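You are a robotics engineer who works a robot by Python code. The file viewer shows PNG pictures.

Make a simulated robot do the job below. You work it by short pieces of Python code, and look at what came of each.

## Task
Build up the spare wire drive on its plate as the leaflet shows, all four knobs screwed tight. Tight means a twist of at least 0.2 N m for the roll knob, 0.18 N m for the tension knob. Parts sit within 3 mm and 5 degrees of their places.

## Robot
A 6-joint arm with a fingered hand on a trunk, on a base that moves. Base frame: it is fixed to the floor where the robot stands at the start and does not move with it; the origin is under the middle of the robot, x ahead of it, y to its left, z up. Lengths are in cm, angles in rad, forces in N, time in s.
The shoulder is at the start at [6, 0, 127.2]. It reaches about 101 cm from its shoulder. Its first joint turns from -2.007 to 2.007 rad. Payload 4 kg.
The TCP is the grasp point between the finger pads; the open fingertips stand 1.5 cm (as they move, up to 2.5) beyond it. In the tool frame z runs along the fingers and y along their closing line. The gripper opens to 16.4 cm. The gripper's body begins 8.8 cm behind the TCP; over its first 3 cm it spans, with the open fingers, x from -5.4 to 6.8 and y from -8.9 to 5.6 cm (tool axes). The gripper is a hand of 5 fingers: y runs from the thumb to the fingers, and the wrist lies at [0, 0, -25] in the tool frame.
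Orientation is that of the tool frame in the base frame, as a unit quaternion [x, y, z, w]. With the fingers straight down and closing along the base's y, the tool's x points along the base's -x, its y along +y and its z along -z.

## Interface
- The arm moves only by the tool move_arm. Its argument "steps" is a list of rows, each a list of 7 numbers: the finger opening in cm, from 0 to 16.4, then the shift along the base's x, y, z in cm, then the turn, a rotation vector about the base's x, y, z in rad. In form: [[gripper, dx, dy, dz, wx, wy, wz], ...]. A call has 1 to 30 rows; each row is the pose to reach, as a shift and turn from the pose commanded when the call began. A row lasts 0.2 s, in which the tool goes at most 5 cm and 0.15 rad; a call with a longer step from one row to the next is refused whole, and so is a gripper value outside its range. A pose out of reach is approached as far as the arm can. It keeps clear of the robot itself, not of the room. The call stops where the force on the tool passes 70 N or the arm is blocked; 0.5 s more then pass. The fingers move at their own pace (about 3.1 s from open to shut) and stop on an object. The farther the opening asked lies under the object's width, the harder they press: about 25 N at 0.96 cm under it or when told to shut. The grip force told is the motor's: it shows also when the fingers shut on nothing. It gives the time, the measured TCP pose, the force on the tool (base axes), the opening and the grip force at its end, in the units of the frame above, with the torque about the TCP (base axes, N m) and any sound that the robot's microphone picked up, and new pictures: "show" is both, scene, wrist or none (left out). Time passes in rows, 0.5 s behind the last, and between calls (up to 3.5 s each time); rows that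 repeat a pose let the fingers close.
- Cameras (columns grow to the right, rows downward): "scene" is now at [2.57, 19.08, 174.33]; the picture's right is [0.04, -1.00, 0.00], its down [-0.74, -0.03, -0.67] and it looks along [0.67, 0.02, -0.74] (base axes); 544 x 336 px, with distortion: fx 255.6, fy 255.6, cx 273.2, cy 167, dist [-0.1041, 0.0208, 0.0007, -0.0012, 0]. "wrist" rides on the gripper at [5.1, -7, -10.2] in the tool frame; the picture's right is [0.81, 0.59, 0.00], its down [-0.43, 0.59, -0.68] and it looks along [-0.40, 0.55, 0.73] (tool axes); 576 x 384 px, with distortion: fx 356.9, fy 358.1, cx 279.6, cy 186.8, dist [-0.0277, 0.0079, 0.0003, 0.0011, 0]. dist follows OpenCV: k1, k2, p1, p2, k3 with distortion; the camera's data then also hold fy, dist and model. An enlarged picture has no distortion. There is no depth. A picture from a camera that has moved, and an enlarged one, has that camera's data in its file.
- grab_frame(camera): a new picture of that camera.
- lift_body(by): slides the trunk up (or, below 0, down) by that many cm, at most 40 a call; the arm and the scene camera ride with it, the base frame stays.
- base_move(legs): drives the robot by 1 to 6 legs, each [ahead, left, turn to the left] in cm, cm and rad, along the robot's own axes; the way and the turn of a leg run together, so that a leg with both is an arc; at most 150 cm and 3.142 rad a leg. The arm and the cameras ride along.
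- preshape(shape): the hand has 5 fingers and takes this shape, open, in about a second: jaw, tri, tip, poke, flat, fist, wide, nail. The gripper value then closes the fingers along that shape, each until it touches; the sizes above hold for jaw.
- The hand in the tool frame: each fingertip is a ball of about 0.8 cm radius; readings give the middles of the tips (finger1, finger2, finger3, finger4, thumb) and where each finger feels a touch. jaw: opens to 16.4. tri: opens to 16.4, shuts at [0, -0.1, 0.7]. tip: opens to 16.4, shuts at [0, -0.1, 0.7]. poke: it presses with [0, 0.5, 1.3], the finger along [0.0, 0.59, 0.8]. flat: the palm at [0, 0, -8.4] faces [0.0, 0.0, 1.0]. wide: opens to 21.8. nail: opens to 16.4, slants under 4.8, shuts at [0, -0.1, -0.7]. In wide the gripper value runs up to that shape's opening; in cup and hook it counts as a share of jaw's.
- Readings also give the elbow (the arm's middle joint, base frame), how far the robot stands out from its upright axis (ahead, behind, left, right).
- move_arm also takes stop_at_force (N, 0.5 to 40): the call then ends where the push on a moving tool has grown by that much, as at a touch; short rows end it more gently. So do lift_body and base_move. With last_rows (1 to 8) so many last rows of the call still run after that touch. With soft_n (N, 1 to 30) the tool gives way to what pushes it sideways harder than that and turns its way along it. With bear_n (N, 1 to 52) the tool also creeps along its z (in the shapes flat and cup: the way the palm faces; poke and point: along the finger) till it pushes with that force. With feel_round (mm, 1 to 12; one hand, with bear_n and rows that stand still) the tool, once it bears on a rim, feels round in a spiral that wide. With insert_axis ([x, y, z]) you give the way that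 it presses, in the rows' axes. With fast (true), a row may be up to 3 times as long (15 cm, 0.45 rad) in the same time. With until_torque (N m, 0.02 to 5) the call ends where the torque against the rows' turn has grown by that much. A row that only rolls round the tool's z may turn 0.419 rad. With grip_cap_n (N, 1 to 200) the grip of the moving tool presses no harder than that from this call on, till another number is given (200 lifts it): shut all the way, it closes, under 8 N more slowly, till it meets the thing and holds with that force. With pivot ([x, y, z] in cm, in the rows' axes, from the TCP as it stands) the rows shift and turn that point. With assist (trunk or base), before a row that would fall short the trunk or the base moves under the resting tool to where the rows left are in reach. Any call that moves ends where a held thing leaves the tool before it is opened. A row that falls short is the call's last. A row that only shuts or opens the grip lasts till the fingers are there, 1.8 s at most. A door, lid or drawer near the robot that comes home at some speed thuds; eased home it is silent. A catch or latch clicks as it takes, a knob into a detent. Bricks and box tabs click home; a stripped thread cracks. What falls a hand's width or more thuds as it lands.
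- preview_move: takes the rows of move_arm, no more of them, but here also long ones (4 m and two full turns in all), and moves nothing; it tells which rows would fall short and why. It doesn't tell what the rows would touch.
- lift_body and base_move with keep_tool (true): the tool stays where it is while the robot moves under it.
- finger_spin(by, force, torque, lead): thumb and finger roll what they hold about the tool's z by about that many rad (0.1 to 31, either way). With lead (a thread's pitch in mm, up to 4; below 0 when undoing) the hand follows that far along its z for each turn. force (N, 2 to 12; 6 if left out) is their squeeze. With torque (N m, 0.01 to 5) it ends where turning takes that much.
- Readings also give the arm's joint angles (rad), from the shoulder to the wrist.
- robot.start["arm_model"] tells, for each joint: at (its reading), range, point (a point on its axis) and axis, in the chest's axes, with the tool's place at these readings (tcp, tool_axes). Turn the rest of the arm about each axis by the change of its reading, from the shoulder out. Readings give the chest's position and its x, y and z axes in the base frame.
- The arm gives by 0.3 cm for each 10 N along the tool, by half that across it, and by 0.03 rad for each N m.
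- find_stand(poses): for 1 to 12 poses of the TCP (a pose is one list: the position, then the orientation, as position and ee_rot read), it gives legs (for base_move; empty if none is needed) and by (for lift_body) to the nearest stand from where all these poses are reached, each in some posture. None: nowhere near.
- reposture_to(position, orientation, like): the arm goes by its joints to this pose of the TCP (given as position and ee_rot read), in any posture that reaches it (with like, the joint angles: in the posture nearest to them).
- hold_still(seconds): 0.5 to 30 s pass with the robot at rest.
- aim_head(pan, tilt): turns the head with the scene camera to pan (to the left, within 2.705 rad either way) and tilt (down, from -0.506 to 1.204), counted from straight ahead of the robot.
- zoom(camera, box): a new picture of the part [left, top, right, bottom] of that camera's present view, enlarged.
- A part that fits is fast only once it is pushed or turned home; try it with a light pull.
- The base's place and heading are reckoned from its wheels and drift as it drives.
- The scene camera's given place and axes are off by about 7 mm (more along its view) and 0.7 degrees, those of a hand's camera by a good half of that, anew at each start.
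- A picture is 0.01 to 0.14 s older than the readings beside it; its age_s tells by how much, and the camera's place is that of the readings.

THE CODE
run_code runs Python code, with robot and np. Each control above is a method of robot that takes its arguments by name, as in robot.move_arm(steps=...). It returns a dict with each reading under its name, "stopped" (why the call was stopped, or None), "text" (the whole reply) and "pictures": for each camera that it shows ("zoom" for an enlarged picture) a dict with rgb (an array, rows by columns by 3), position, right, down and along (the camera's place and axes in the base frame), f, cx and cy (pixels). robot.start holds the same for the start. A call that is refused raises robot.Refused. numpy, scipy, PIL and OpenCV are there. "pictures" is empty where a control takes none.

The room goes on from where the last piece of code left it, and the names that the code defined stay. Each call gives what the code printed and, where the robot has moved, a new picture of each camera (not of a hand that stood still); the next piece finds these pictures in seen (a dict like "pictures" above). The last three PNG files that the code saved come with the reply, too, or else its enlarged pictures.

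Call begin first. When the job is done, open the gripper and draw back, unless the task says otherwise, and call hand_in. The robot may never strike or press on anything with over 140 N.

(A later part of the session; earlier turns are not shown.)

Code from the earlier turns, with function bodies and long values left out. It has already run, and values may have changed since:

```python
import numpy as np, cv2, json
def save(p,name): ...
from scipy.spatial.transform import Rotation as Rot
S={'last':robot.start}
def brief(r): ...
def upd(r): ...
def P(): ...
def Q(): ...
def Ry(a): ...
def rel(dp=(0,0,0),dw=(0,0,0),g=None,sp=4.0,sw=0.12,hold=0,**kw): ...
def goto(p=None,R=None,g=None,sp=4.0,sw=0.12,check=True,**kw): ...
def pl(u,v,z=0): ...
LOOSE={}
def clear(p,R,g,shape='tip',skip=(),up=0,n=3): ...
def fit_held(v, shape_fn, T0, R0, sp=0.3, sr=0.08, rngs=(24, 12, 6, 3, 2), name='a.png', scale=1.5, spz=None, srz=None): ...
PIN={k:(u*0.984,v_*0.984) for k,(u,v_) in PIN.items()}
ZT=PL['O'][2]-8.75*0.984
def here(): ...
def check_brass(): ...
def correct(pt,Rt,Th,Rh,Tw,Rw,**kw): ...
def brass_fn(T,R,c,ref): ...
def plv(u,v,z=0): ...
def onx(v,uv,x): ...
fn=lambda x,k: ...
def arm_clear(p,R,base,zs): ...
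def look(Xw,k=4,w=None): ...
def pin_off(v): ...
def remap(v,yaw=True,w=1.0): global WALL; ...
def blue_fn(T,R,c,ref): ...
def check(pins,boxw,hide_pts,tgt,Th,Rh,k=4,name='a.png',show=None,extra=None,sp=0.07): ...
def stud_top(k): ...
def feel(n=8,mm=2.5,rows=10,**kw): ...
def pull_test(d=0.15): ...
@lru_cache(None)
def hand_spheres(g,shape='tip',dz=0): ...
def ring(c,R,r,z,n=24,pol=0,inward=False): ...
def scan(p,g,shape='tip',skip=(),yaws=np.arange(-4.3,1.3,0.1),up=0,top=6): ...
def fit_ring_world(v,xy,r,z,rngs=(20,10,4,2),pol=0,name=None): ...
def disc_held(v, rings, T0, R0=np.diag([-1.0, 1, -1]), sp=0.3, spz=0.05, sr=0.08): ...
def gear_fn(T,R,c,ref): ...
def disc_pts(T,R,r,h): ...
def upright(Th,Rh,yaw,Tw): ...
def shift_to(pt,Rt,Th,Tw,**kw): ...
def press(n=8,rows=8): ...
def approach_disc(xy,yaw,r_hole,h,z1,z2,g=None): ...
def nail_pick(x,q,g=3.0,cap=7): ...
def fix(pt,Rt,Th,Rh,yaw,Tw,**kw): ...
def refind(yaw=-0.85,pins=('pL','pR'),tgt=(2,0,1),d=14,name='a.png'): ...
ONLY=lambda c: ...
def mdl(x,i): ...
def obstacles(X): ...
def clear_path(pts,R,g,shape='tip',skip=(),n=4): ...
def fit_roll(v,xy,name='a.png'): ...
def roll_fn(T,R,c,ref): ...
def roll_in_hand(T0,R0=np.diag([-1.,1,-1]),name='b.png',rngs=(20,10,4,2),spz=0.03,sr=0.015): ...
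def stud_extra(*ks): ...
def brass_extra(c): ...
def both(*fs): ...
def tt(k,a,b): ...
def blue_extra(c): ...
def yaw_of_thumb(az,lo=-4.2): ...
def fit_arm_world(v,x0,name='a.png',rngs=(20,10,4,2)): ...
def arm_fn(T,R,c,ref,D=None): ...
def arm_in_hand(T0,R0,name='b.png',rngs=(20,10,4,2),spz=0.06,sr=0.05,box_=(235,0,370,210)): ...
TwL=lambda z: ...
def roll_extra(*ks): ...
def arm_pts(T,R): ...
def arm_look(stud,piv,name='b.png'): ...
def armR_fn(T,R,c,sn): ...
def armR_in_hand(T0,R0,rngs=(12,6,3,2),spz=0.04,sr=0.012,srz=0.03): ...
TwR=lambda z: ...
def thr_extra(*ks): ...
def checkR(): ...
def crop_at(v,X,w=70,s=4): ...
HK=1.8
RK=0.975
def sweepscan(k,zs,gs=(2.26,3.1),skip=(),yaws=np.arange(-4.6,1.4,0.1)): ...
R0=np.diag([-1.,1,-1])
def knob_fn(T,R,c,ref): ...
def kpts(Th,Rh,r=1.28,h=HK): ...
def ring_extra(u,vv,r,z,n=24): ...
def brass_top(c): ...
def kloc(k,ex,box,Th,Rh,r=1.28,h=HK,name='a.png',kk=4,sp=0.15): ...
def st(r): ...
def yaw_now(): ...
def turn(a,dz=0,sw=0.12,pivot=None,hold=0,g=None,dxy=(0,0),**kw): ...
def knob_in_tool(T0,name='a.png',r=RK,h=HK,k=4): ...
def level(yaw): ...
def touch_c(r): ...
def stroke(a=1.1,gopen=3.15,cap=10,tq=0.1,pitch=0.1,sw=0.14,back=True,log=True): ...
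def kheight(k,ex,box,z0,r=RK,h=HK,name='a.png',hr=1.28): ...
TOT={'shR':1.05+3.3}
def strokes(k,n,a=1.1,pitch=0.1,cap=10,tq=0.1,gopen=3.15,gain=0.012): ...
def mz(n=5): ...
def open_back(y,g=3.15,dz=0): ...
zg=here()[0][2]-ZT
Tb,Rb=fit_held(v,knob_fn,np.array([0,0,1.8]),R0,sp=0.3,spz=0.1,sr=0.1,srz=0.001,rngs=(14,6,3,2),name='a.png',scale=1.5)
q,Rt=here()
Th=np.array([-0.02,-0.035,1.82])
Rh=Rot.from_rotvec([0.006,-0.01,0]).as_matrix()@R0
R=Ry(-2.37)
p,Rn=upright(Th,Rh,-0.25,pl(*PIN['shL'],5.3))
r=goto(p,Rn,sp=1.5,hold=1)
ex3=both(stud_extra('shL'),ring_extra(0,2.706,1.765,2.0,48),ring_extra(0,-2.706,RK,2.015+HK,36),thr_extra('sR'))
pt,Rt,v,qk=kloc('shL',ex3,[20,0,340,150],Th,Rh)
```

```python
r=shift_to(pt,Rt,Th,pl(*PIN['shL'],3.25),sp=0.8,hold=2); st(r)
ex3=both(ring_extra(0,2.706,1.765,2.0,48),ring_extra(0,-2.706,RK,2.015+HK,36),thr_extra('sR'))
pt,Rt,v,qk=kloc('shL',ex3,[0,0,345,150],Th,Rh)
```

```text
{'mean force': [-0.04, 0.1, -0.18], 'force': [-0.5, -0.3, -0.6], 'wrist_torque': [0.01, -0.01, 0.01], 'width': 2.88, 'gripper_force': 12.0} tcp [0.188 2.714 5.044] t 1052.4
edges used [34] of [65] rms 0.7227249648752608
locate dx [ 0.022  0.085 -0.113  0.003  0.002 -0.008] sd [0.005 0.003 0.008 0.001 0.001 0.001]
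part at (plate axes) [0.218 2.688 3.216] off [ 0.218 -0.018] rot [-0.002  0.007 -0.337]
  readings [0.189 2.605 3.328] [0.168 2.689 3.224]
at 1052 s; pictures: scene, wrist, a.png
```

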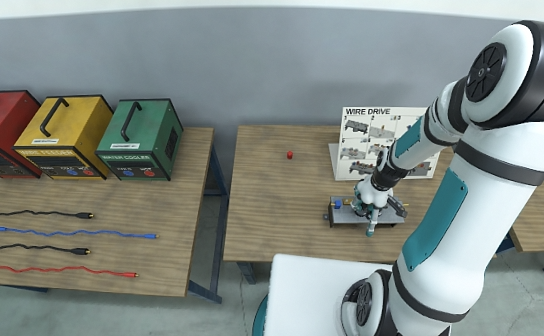

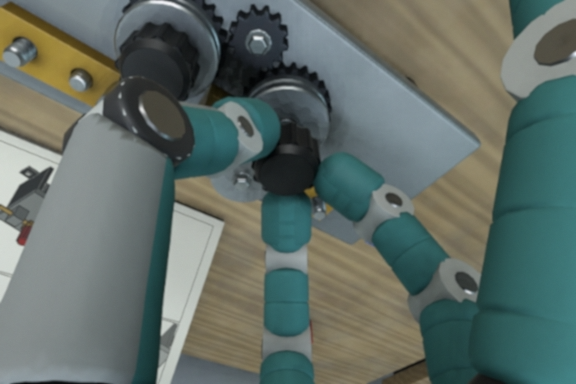

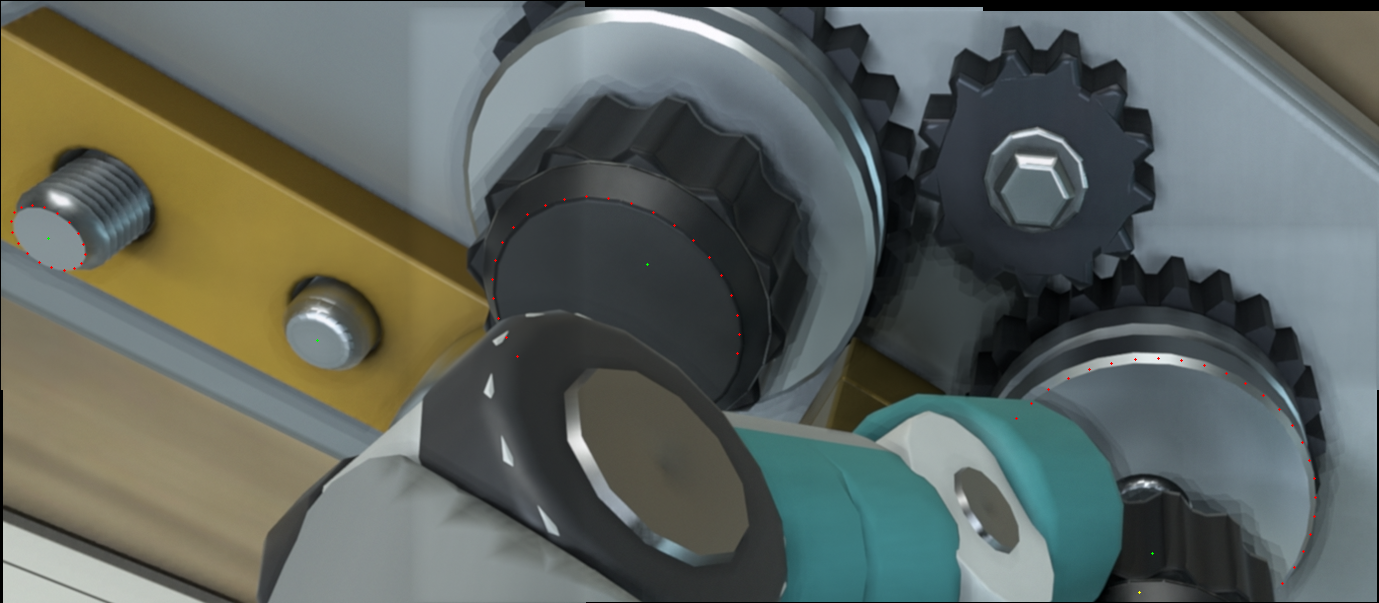

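```python
r=rel(plv(-0.2,0.02,-0.1),hold=2); st(r)
ex3=both(ring_extra(0,2.706,1.745,2.0,48),ring_extra(0,-2.706,1.745,2.0,36),ring_extra(0,-2.706,RK,2.015+HK,36),thr_extra('sR'))
pt,Rt,v,qk=kloc('shL',ex3,[0,0,345,150],Th,Rh)
```

```text
{'mean force': [0.13, 0.06, -0.25], 'force': [-0.6, 0.5, 0.6], 'wrist_torque': [-0.01, 0.03, 0.02], 'width': 2.88, 'gripper_force': 12.1} tcp [-0.126  2.801  5.034] t 1053.1
edges used [36] of [87] rms 0.7418445706025876
locate dx [ 0.078  0.046 -0.166  0.005  0.004 -0.006] sd [0.005 0.005 0.009 0.001 0.001 0.001]
part at (plate axes) [0.032 2.719 3.149] off [0.032 0.013] rot [-0.001  0.009 -0.336]
  readings [-0.049  2.68   3.315] [-0.148  2.778  3.214]
at 1053 s; pictures: scene, wrist, a.png
```

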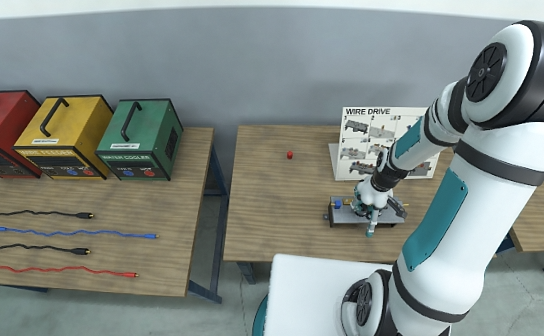

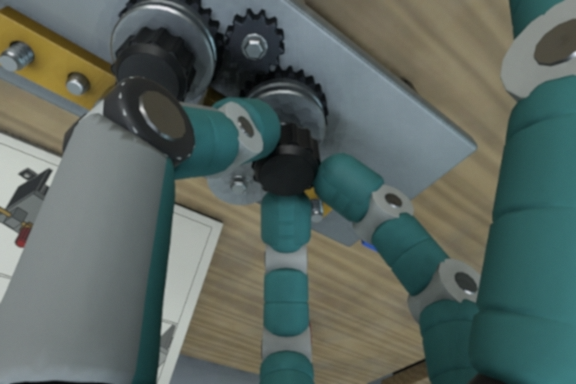

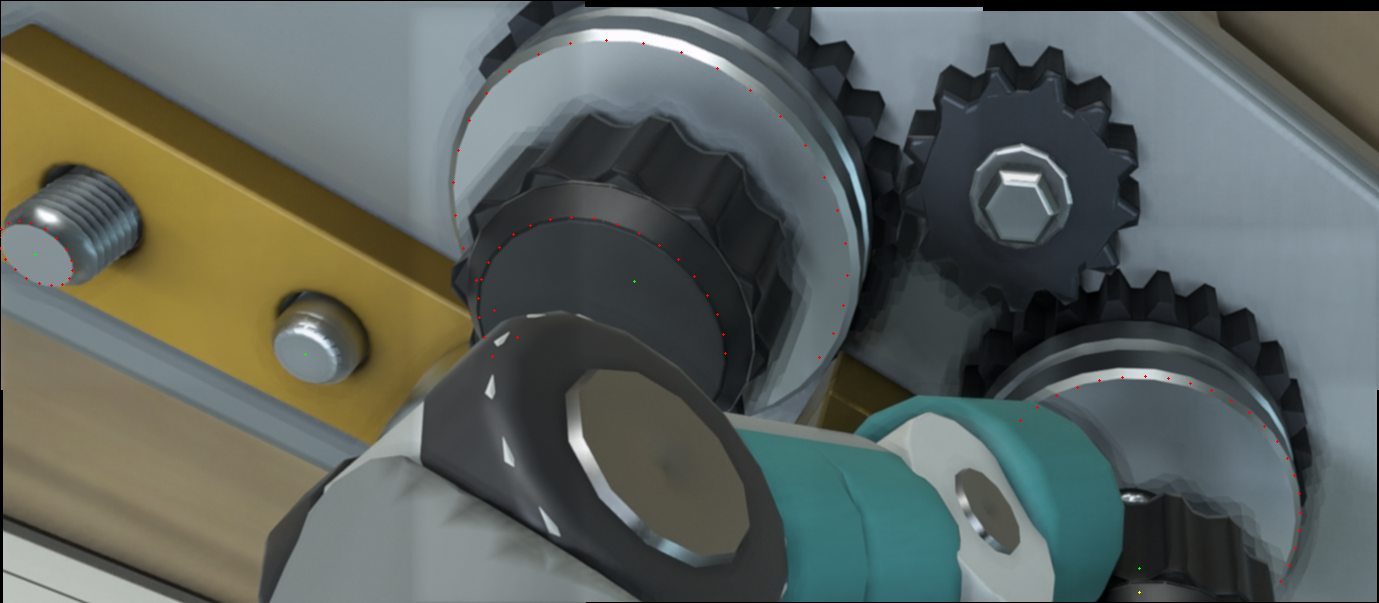

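```python
r=rel(plv(-0.02,0,-0.2),sp=0.15,stop_at_force=2); st(r)
r=rel([0,0,-0.8],sp=0.06,stop_at_force=1.8); st(r)
r=upd(robot.hold_still(seconds=0.6)); st(r)
pt,Rt,v,qk=kloc('shL',ex3,[0,0,345,150],Th,Rh)
```

```text
{'force': [0.1, -0.1, -0.3], 'wrist_torque': [0.04, -0.03, -0.01], 'width': 2.91, 'gripper_force': 11.6} tcp [-0.096  2.678  4.844] t 1053.9
STOPPED stopped in row 11: the force on the tool changed by as much as was asked; the commanded pose now lies on the row's line, as far along as the tool got
{'stopped': "stopped in row 11: the force on the tool changed by as much as was asked; the commanded pose now lies on the row's line, as far along as the tool got", 'force': [0.3, -2.2, -0.4], 'wrist_torque': [-0.01, -0.01, 0.01], 'width': 2.9, 'gripper_force': 12.4} tcp [-0.067  2.786  4.344] t 1056.5
{'mean force': [0.32, -2.22, 0.03], 'force': [0.2, -2.2, 0.1], 'wrist_torque': [-0.03, -0.03, 0.04], 'width': 2.85, 'gripper_force': 11.5} tcp [-0.121  2.86   4.554] t 1057.1
edges used [29] of [75] rms 0.6823760371343536
locate dx [ 0.181  0.045 -0.038  0.005  0.002 -0.005] sd [0.008 0.003 0.019 0.001 0.002 0.001]
part at (plate axes) [0.059 2.721 2.601] off [0.059 0.015] rot [ 0.007  0.008 -0.335]
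  readings [-0.126  2.692  2.639] [-0.139  2.852  2.733]
at 1057 s; pictures: scene, wrist, a.png
```

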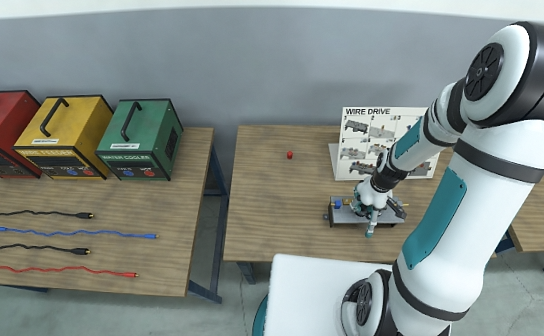

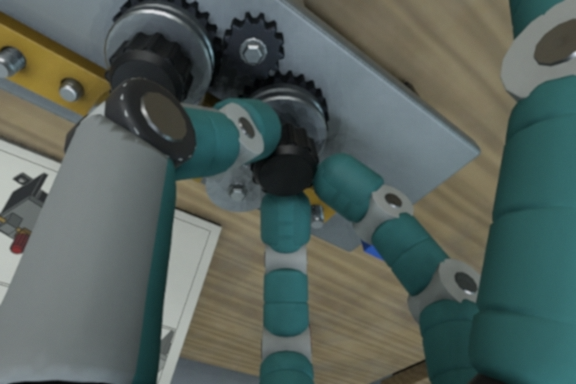

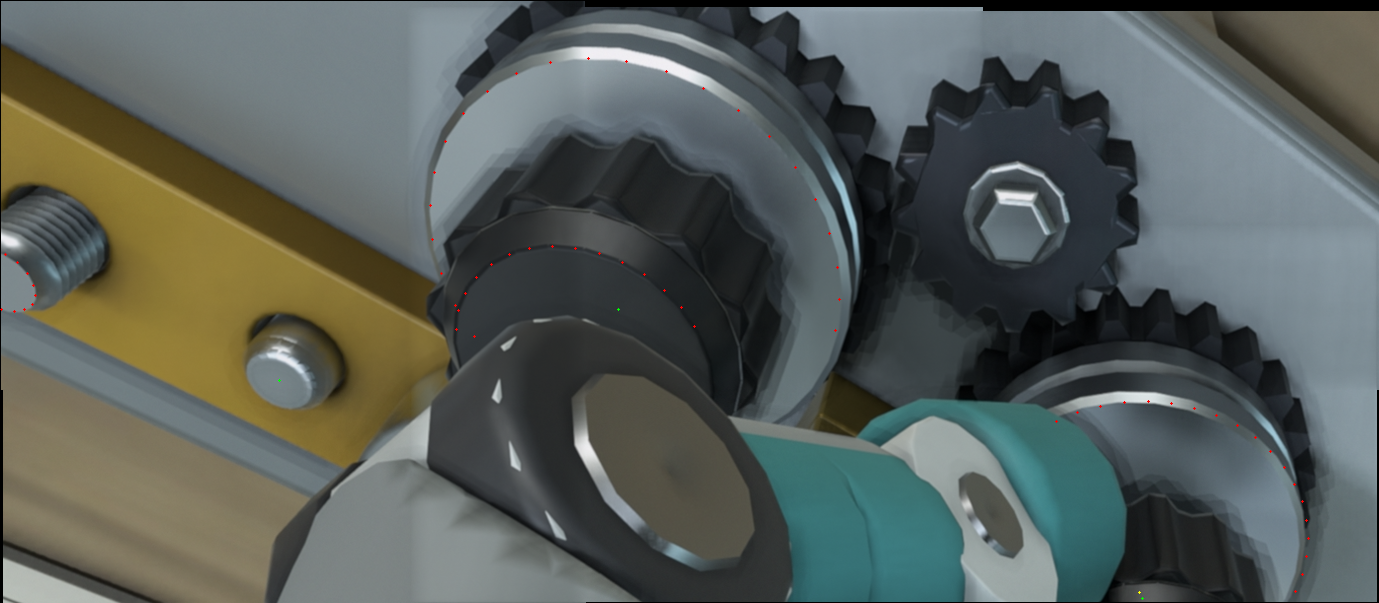

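```python
r=rel([0.0,-0.07,0],hold=3); st(r)
r=upd(robot.move_arm(steps=[[0,0,0,0,0,0,0]]*6,bear_n=2.5)); st(r)
pt,Rt,v,qk=kloc('shL',ex3,[0,0,345,150],Th,Rh)
if qk[2]<2.62:
    r=turn(-0.97,dz=-0.017,sw=0.08,pivot=Q().apply(Th),until_torque=0.12,hold=3); st(r); print(yaw_now(), r['touch'])
    v=look(P()+Q().apply([0,0,1.2]),k=2.5); save(v,'b.png')
```

```text
{'mean force': [0.53, -0.25, -0.1], 'force': [-0.5, -0.1, -0.5], 'wrist_torque': [0.03, 0.02, -0.03], 'width': 2.84, 'gripper_force': 12.3} tcp [-0.119  2.64   4.394] t 1058.0
{'mean force': [0.56, -0.18, 1.5], 'force': [1.8, -0.3, 3.5], 'wrist_torque': [0.02, -0.03, -0.01], 'width': 2.78, 'gripper_force': 12.1} tcp [-0.254  2.591  4.294] t 1059.4
edges used [34] of [75] rms 0.7354188397848626
locate dx [ 0.175  0.028 -0.125  0.005  0.004 -0.006] sd [0.005 0.003 0.015 0.001 0.001 0.001]
part at (plate axes) [-0.007  2.626  2.436] off [-0.007 -0.08 ] rot [ 0.009  0.009 -0.335]
  readings [-0.184  2.613  2.561] [-0.274  2.587  2.473]
{'mean force': [1.67, 2.51, 1.92], 'force': [1.2, 1.7, 2.1], 'wrist_torque': [0.01, -0.03, 0.02], 'width': 2.81, 'gripper_force': 11.9} tcp [-0.213  2.597  4.294] t 1062.7
-1.2210120836270724 [None, [0.65, 1.29, 0.48], [-0.68, 1.13, 0.5], None, [-0.19, -1.11, 0.45]]
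at 1063 s; pictures: scene, wrist, a.png, b.png
```

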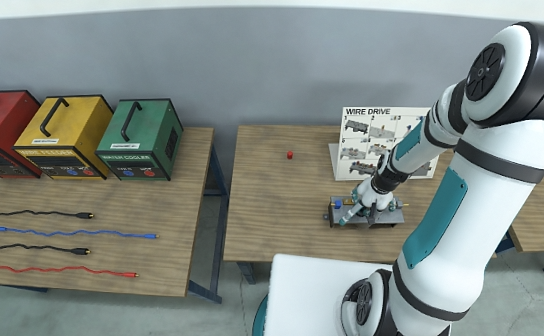

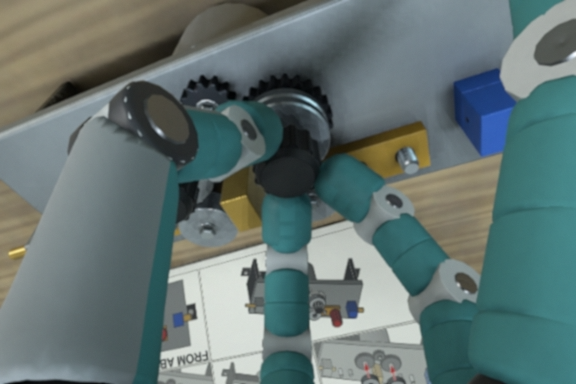

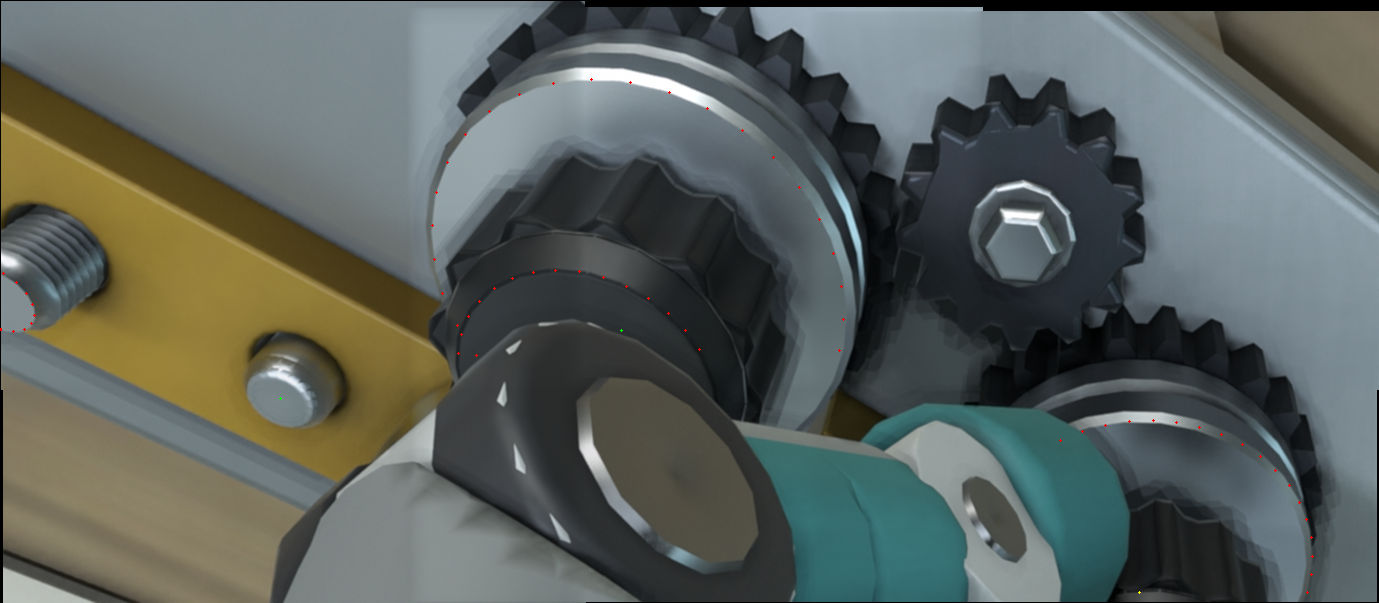

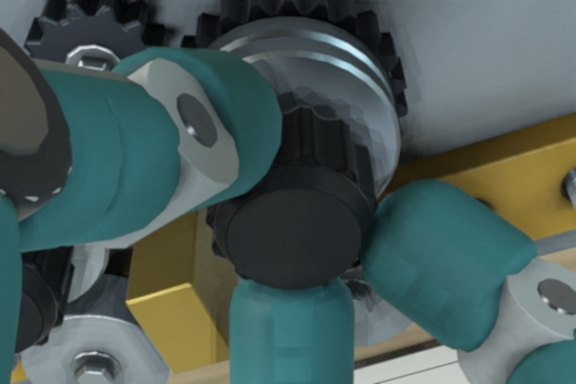

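```python
r=rel([0.03,0.05,0],g=3.15,hold=2); st(r)
y=yaw_now(); r=rel([0,0,0.08],level(y),hold=1); st(r)
r=turn(0.97,sw=0.14,hold=1); st(r); print(yaw_now(),r.get('touch'))
Tk=knob_in_tool([0,0,1.85])
TOT['shL']=0.97
zk,tc=kheight('shL',ex3,[0,0,345,205],2.48,name='b.png')
```

```text
{'mean force': [0.12, 0.44, 0.59], 'force': [-0.2, 0.7, 0.7], 'wrist_torque': [-0.01, 0.06, -0.03], 'width': 3.05, 'gripper_force': 0.1} tcp [-0.121  2.509  4.184] t 1064.1
{'force': [-0.8, -0.5, -0.5], 'wrist_torque': [-0.03, 0.0, -0.01], 'width': 3.01, 'gripper_force': 0.0} tcp [-0.097  2.547  4.214] t 1064.6
{'force': [1.9, 1.0, -0.3], 'wrist_torque': [0.02, 0.01, -0.01], 'width': 3.08, 'gripper_force': 0.0} tcp [-0.127  2.55   4.414] t 1066.6
-0.2467243873346847 [None, None, [-0.81, 1.19, 0.52], None, None]
edges used [36] of [48] rms 0.40358422383009845 knob in tool [-0.037  0.037  1.833] plate [-0.084  2.574  2.581]
edges used [35] of [67] rms 0.7179457540681838 | edges used [22] of [48] rms 1.2961611682191174 | knob bottom z 2.468 [ 0.018 -0.025] tcp [0.015 2.591 4.303]
at 1067 s; pictures: scene, wrist, a.png, b.png
```

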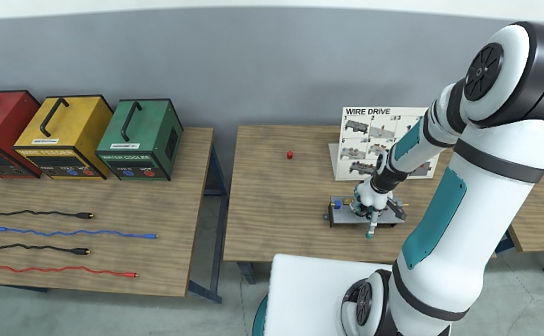

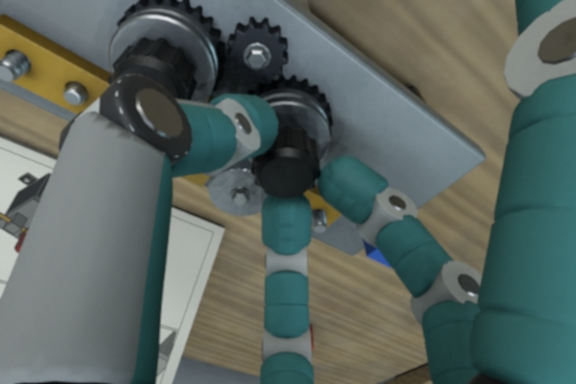

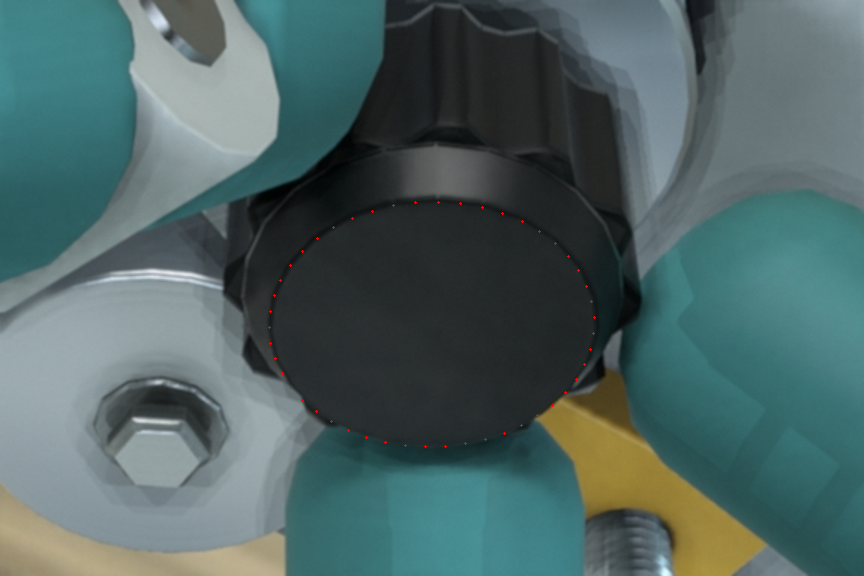

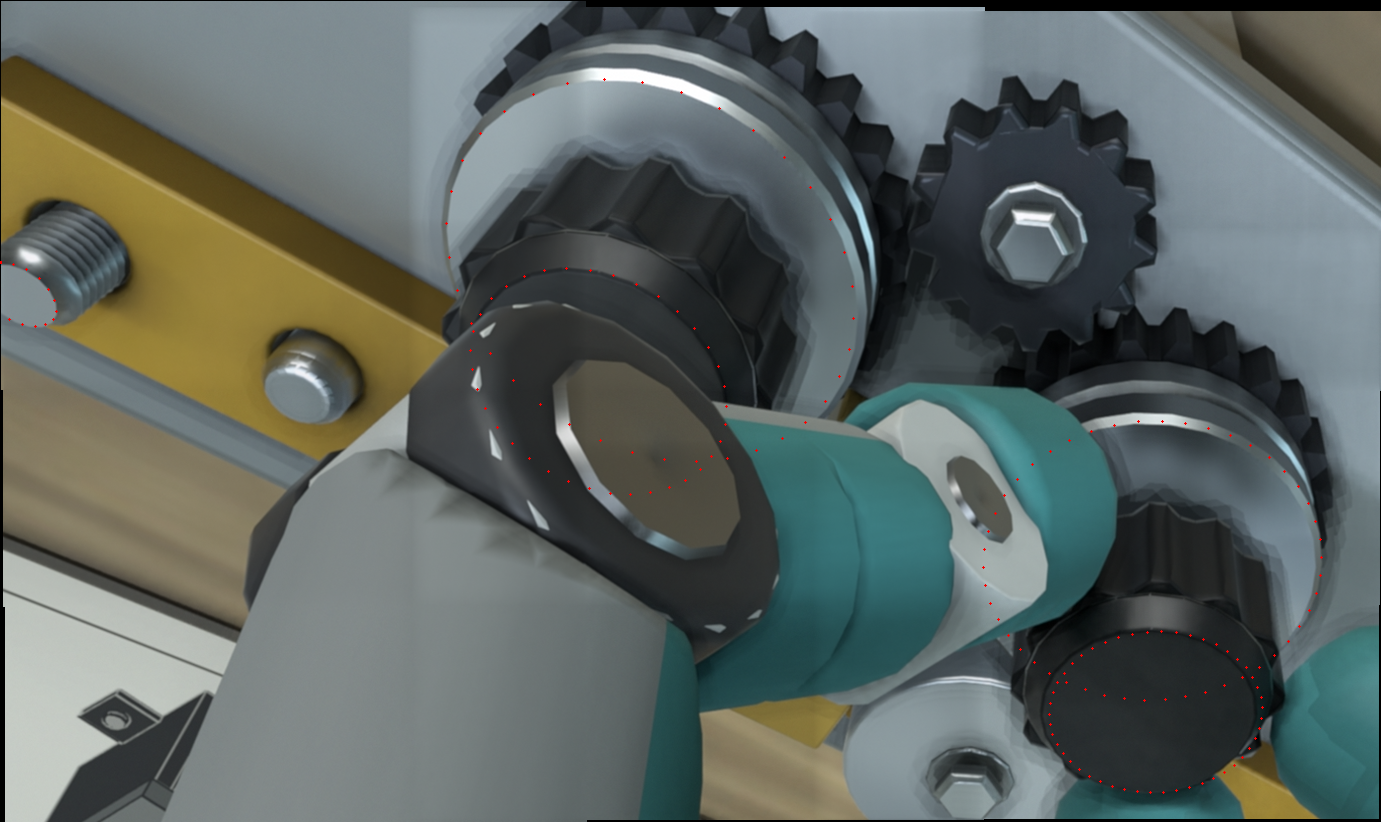

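```python
print(r['fingertips'],r['width'])
r=rel(g=3.6,hold=2); print(r['fingertips'],r['width'],r.get('touch'))
Tk=knob_in_tool(Tk)
r=rel(g=3.2,hold=2); print(r['fingertips'],r['width'],r.get('touch'))
r=rel(g=0,hold=2,grip_cap_n=10); print(r['fingertips'],r['width'],r.get('touch'),r['mean force'])
r=rel(g=3.2,hold=2); print(r['fingertips'],r['width'],r.get('touch'))
```

```text
[[9.11, -3.0, 0.52], [1.24, 1.78, 0.52], [-1.17, 1.7, 0.49], [-9.07, -2.86, 0.35], [0.02, -2.0, 0.5]] 3.08
[[9.11, -3.0, 0.52], [1.33, 1.73, 0.46], [-1.29, 1.89, 0.51], [-9.07, -2.86, 0.35], [-0.04, -2.04, 0.51]] 3.47 None
edges used [29] of [48] rms 0.38974593451891304 knob in tool [-0.067  0.071  1.828] plate [-0.086  2.579  2.586]
[[11.19, -3.6, -1.02], [1.41, 1.89, 0.62], [-1.42, 1.83, 0.69], [-11.22, -3.7, -1.06], [0.03, -2.36, 0.62]] 3.25 None
[[10.16, -3.32, -0.12], [1.18, 1.54, 0.69], [-1.19, 1.56, 0.69], [-10.07, -3.28, 0.0], [0.0, -1.7, 0.62]] 2.13 [None, [0.74, 1.11, 0.75], [-0.91, 1.25, 0.64], None, [-0.13, -1.08, 0.59]] [0.2, 0.85, -0.01]
[[11.02, -3.61, -0.96], [1.44, 1.93, 0.61], [-1.39, 2.0, 0.64], [-11.03, -3.61, -0.76], [-0.02, -2.37, 0.61]] 3.31 None
at 1072 s; pictures: scene, wrist, a.png
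```

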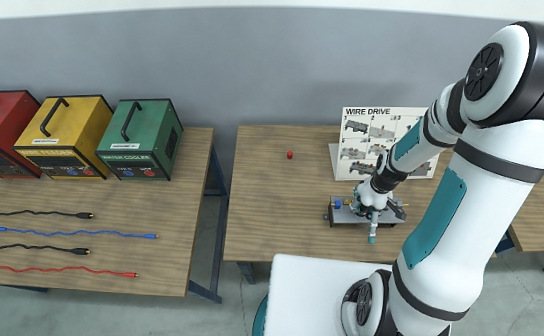

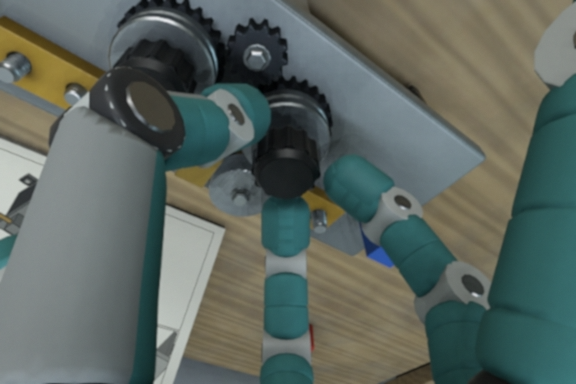

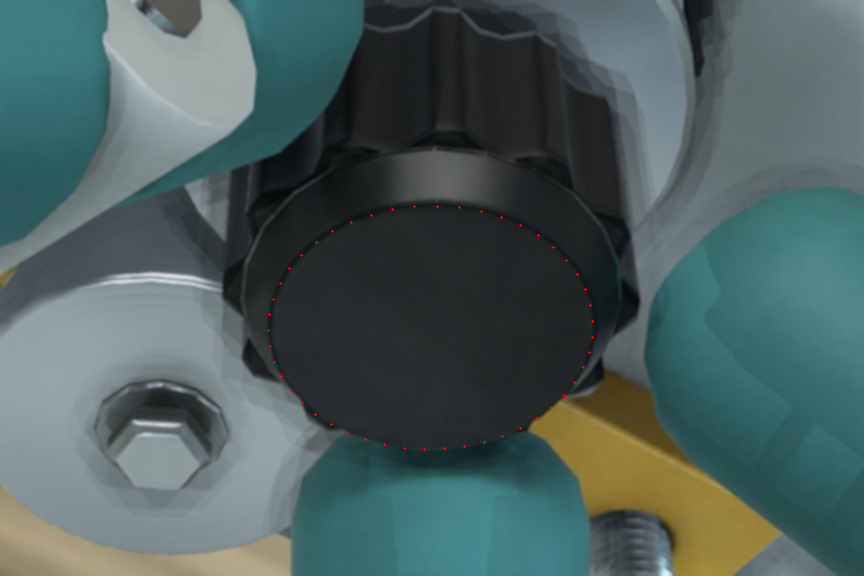

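```python
def strokes(k,n,a=1.1,pitch=0.1,cap=10,tq=0.1,gopen=3.15,gain=0.012,rmin=2.2):
    for i in range(n):
        r1,r2,r3=stroke(a,gopen,cap,tq,pitch)
        if r3 is None: return r2
        TOT[k]=TOT.get(k,0)+a
        if r3['stopped'] or r3.get('touch') or -r3['fingertips'][4][1]<rmin: print('  open?',r3['stopped'],r3.get('touch'),r3['fingertips'],r3['width'],r3['force'])
        if r3['stopped']: return r3
        F=np.array(r1['mean force'])+np.array(r2.get('mean force',r2['force'])); d=np.clip(F*gain,-0.06,0.06); d[2]=0
        if np.linalg.norm(d)>0.025: rel(d)
    return None
r=rel(Q().apply([-0.08,0.08,0]),hold=1)
r=strokes('shL',12,a=0.97,gopen=3.2); print(TOT,r and r['stopped'],yaw_now())
if r is None: zk,tc=kheight('shL',ex3,[0,0,345,205],zk-0.18,name='b.png'); Tk=knob_in_tool(Tk)
```

```text
t 1076.0 turned 0.97 F1 [0.1, 0.57, 0.13] F2 [0.41, -0.01, 0.63] Mz 0.03 w 2.31 tcp [-0.175  2.694  4.114]   
t 1082.7 turned 0.97 F1 [0.15, 0.14, 0.14] F2 [2.73, 0.29, 0.29] Mz 0.02 w 2.35 tcp [0.06  2.624 4.094]   
t 1090.0 turned 0.97 F1 [0.37, 0.47, 0.23] F2 [-1.13, -0.5, 0.03] Mz 0.01 w 2.33 tcp [0.058 2.835 4.094]   
t 1096.9 turned 0.97 F1 [0.55, -0.04, 0.18] F2 [1.6, -1.62, -0.03] Mz 0.03 w 2.28 tcp [0.076 2.693 4.114]   
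t 1103.9 turned 0.97 F1 [0.03, -0.68, 0.29] F2 [0.44, -0.07, 0.02] Mz 0.04 w 2.14 tcp [-0.002  2.599  4.184]   
t 1110.6 turned 0.97 F1 [-0.15, -0.46, 0.14] F2 [-2.29, -1.83, -1.17] Mz 0.02 w 2.03 tcp [-0.038  2.653  4.194]   
t 1117.6 turned 0.97 F1 [0.02, -0.23, 0.27] F2 [0.01, -0.2, 0.21] Mz 0.04 w 2.04 tcp [-0.014  2.701  4.114]   
t 1124.2 turned 0.97 F1 [0.22, -0.3, 0.42] F2 [-0.42, -1.54, 1.01] Mz 0.05 w 2.14 tcp [-0.     2.509  4.014]   
t 1130.9 turned 0.96 F1 [0.86, 0.82, 0.09] F2 [2.53, -1.14, -0.05] Mz 0.02 w 2.19 tcp [-0.146  2.562  3.934]   
t 1138.0 turned 0.98 F1 [0.05, -0.41, -0.04] F2 [-0.51, 2.35, 0.12] Mz 0.0 w 1.97 tcp [0.027 2.597 3.854]   
t 1144.8 turned 0.98 F1 [-0.39, -0.34, 0.31] F2 [-2.7, 1.16, -0.36] Mz 0.05 w 1.91 tcp [0.049 2.615 3.854]   
t 1152.2 turned 0.97 F1 [0.03, 0.69, 0.22] F2 [0.39, -1.86, 0.84] Mz 0.03 w 2.15 tcp [0.138 2.598 4.004]   
{'shR': 25.250000000000007, 'shL': 12.610000000000001} None -0.24870998909352293
edges used [14] of [65] rms 0.6175710296925135 | edges used [26] of [48] rms 0.9315433370598563 | knob bottom z 2.343 [ 0.035 -0.043] tcp [0.087 2.83  3.981]
edges used [28] of [48] rms 0.4033897988083503 knob in tool [-0.072 -0.113  1.725] plate [0.024 2.54  2.189]
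at 1155 s; pictures: scene, wrist, b.png, a.png
```

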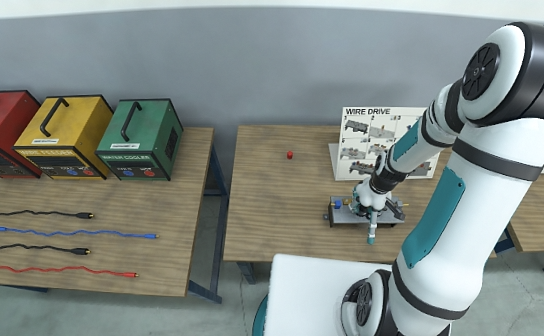

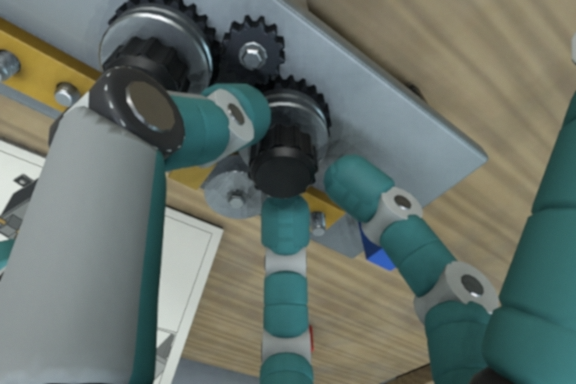

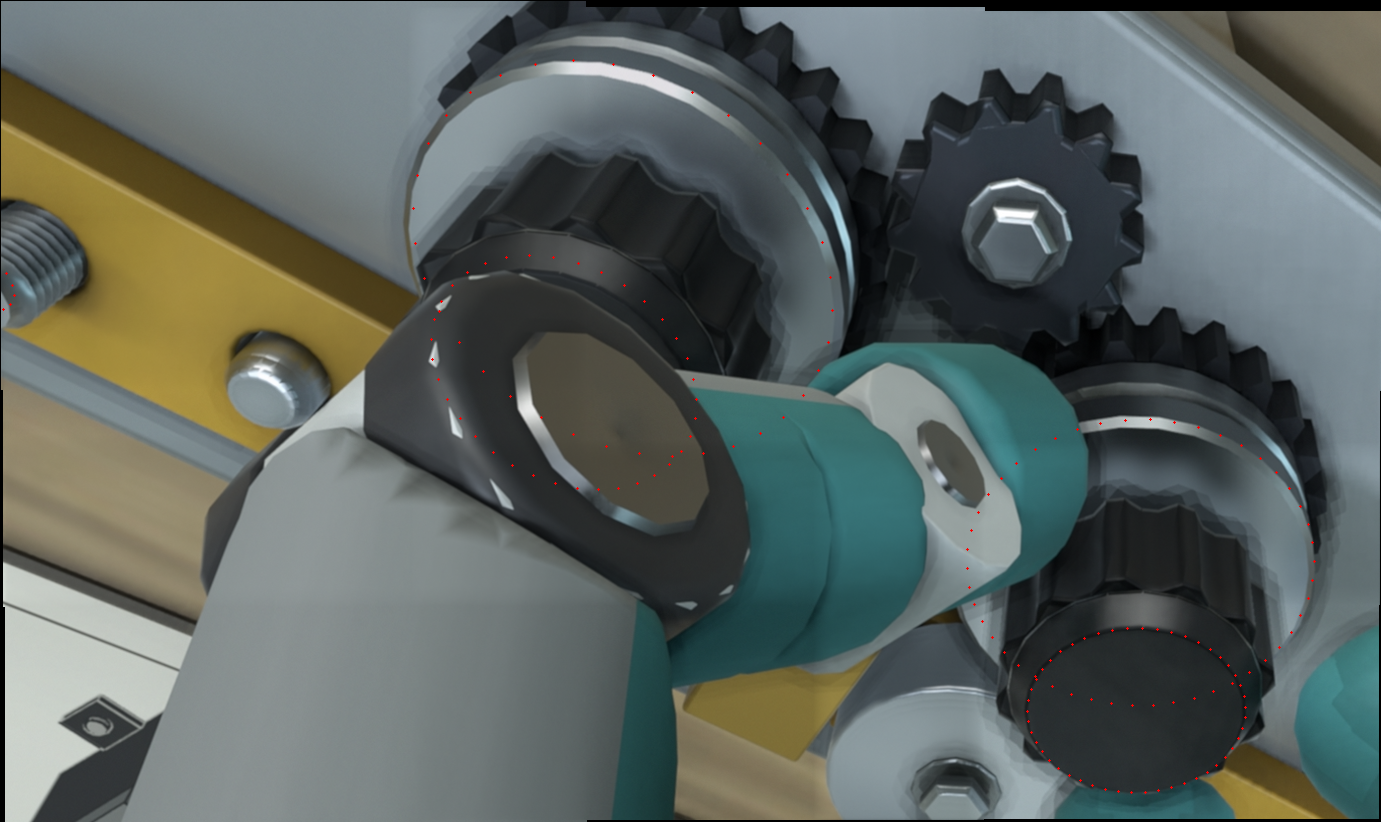

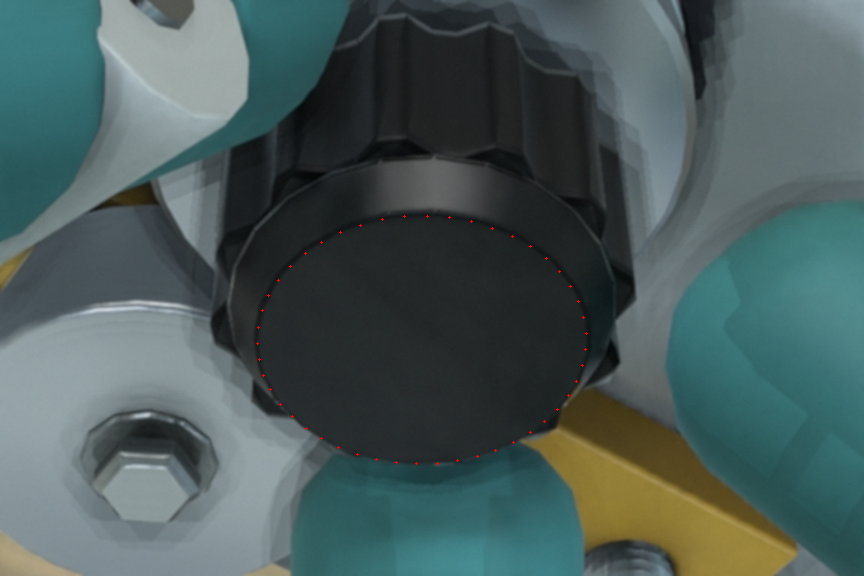

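```python
r=rel(Q().apply([-0.06,-0.03,-0.06]),hold=1)
r=strokes('shL',22,a=0.97,gopen=3.2,pitch=0.0); print(TOT,r and r['stopped'],yaw_now())
if r is not None: print(r.get('touch'),r['force'],r['wrist_torque'])
```

```text
t 1159.6 turned 0.97 F1 [0.58, 0.88, 0.11] F2 [-0.16, 1.22, -0.38] Mz 0.01 w 2.27 tcp [0.027 2.597 4.014]   
t 1166.8 turned 0.97 F1 [0.01, -0.47, 0.25] F2 [-0.61, -1.71, -0.4] Mz 0.02 w 1.98 tcp [0.101 2.641 3.914]   
t 1173.9 turned 0.97 F1 [-0.28, 0.11, -0.05] F2 [-1.28, -1.23, -0.24] Mz 0.03 w 2.03 tcp [0.002 2.77  3.884]   
t 1181.1 turned 0.97 F1 [-0.17, 0.88, 0.19] F2 [-0.39, 1.14, 0.1] Mz 0.04 w 2.13 tcp [-0.136  2.681  4.014]   
t 1188.4 turned 0.97 F1 [0.14, 0.28, 0.22] F2 [-0.54, -1.36, 0.14] Mz 0.03 w 2.2 tcp [-0.033  2.712  3.974]   
t 1195.3 turned 0.98 F1 [0.45, 0.08, 0.23] F2 [-1.15, -1.54, 0.18] Mz 0.02 w 2.36 tcp [-0.063  2.715  3.954]   
t 1201.8 turned 0.97 F1 [0.22, 0.85, 0.08] F2 [-1.01, 1.65, -0.33] Mz 0.03 w 2.06 tcp [-0.056  2.674  4.104]   
t 1208.5 turned 0.97 F1 [-0.09, -0.01, 0.34] F2 [-0.43, 0.6, -0.47] Mz 0.04 w 2.26 tcp [0.054 2.675 4.124]   
t 1215.5 turned 0.97 F1 [-0.11, -0.33, 0.25] F2 [-0.65, -1.55, 0.06] Mz 0.01 w 2.19 tcp [0.006 2.579 3.924]   
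t 1222.7 turned 0.97 F1 [0.0, -0.78, 0.62] F2 [-1.14, -1.54, -0.41] Mz 0.03 w 1.98 tcp [-0.037  2.783  4.124]   
t 1230.2 turned 0.97 F1 [0.17, -0.17, 0.19] F2 [-0.38, -1.77, 0.07] Mz 0.02 w 2.32 tcp [-0.018  2.651  4.004]   
t 1236.9 turned 0.97 F1 [0.28, -0.11, 0.06] F2 [-0.47, -0.78, 0.08] Mz -0.01 w 2.14 tcp [0.013 2.658 4.114]   
t 1243.7 turned 0.97 F1 [-0.01, 0.36, 0.08] F2 [1.48, 2.41, -0.29] Mz 0.04 w 2.02 tcp [-0.037  2.663  3.924]   
t 1251.2 turned 0.97 F1 [0.16, 0.36, 0.35] F2 [2.5, 0.94, -0.13] Mz 0.07 w 2.13 tcp [0.007 2.709 4.114]   
t 1258.2 turned 0.43 F1 [0.0, 0.59, 0.02] F2 [-1.5, 1.7, -0.3] Mz 0.14 w 2.18 tcp [0.027 2.597 4.054] stopped in row 4: the torque grew by the amount asked; the commanded pose is now the measured one  
{'shR': 25.250000000000007, 'shL': 26.18999999999999} stopped in row 4: the torque grew by the amount asked; the commanded pose is now the measured one -0.67891739820094
[None, [0.76, 0.88, 0.65], [-0.59, 1.05, 0.57], None, [0.1, -1.24, 0.57]] [-1.5, 1.7, -0.3] [-0.02, 0.01, 0.14]
at 1258 s; pictures: scene, wrist
```

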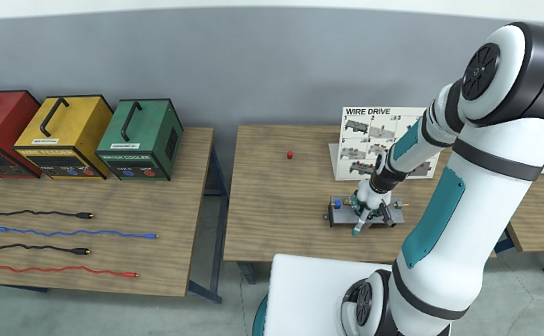

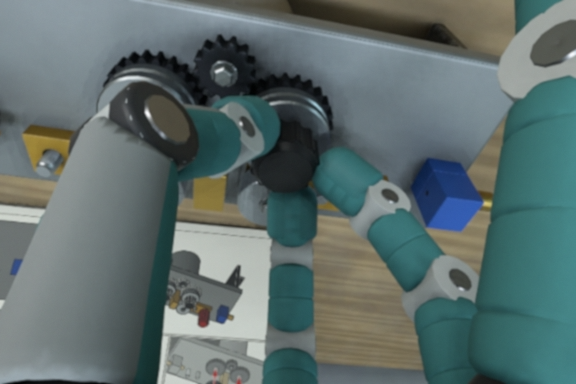

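```python
r=open_back(-0.25,g=3.2); m0,f0,r=mz(4); print('free',m0,f0,yaw_now(),r.get('touch'))
Tk=knob_in_tool([0,0,1.9])
r=upd(robot.move_arm(steps=[[0,0,0,0,0,0,0]]*6,grip_cap_n=200)); S['g']=0; st(r); print(r['touch'],r['fingertips'])
m,f,r=mz(3); print('gripped',m-m0,f,r['gripper_force'])
y0=yaw_now()
r=turn(-0.9,sw=0.035,until_torque=0.2); st(r); print('turned %.3f'%(y0-yaw_now()),r['touch'],r['fingertips'])
m,f,r=mz(5); print(m-m0,f,r.get('heard'))
v=look(P()+Q().apply([0,0,1.0]),k=4); save(v,'b.png')
```

```text
free [0.003 0.015 0.007] [-0.077 -0.027  0.02 ] -0.2467226907583313 None
edges used [29] of [48] rms 0.3966940084701904 knob in tool [ 0.067 -0.219  1.927] plate [-0.076  2.707  2.058]
{'mean force': [0.89, -0.61, 0.18], 'force': [1.9, -1.0, -0.7], 'wrist_torque': [-0.01, -0.02, 0.02], 'width': 2.33, 'gripper_force': 17.5} tcp [0.08  2.863 3.954] t 1265.3
[None, [0.73, 1.08, 0.59], [-0.63, 1.05, 0.63], None, [0.09, -1.43, 0.59]] [[9.08, -3.03, 0.4], [1.14, 1.39, 0.53], [-1.01, 1.41, 0.67], [-9.3, -2.95, 0.32], [0.01, -1.83, 0.59]]
gripped [-0.003 -0.042  0.049] [ 2.447 -1.63   0.007] 25.6
{'stopped': 'stopped in row 13: the torque grew by the amount asked; the commanded pose is now the measured one', 'force': [1.2, 0.1, -0.4], 'wrist_torque': [-0.02, -0.01, 0.24], 'width': 2.35, 'gripper_force': 25.3} tcp [0.022 2.768 3.974] t 1270.4
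turned 0.409 [None, [0.74, 0.89, 0.48], [-0.44, 1.14, 0.66], None, [-0.03, -1.27, 0.43]] [[8.92, -2.88, 0.56], [1.09, 1.29, 0.47], [-0.75, 1.54, 0.6], [-8.9, -2.86, 0.53], [0.06, -1.8, 0.54]]
[ 0.026 -0.019  0.082] [-1.042  3.604 -0.164] None
at 1273 s; pictures: scene, wrist, a.png, b.png
```

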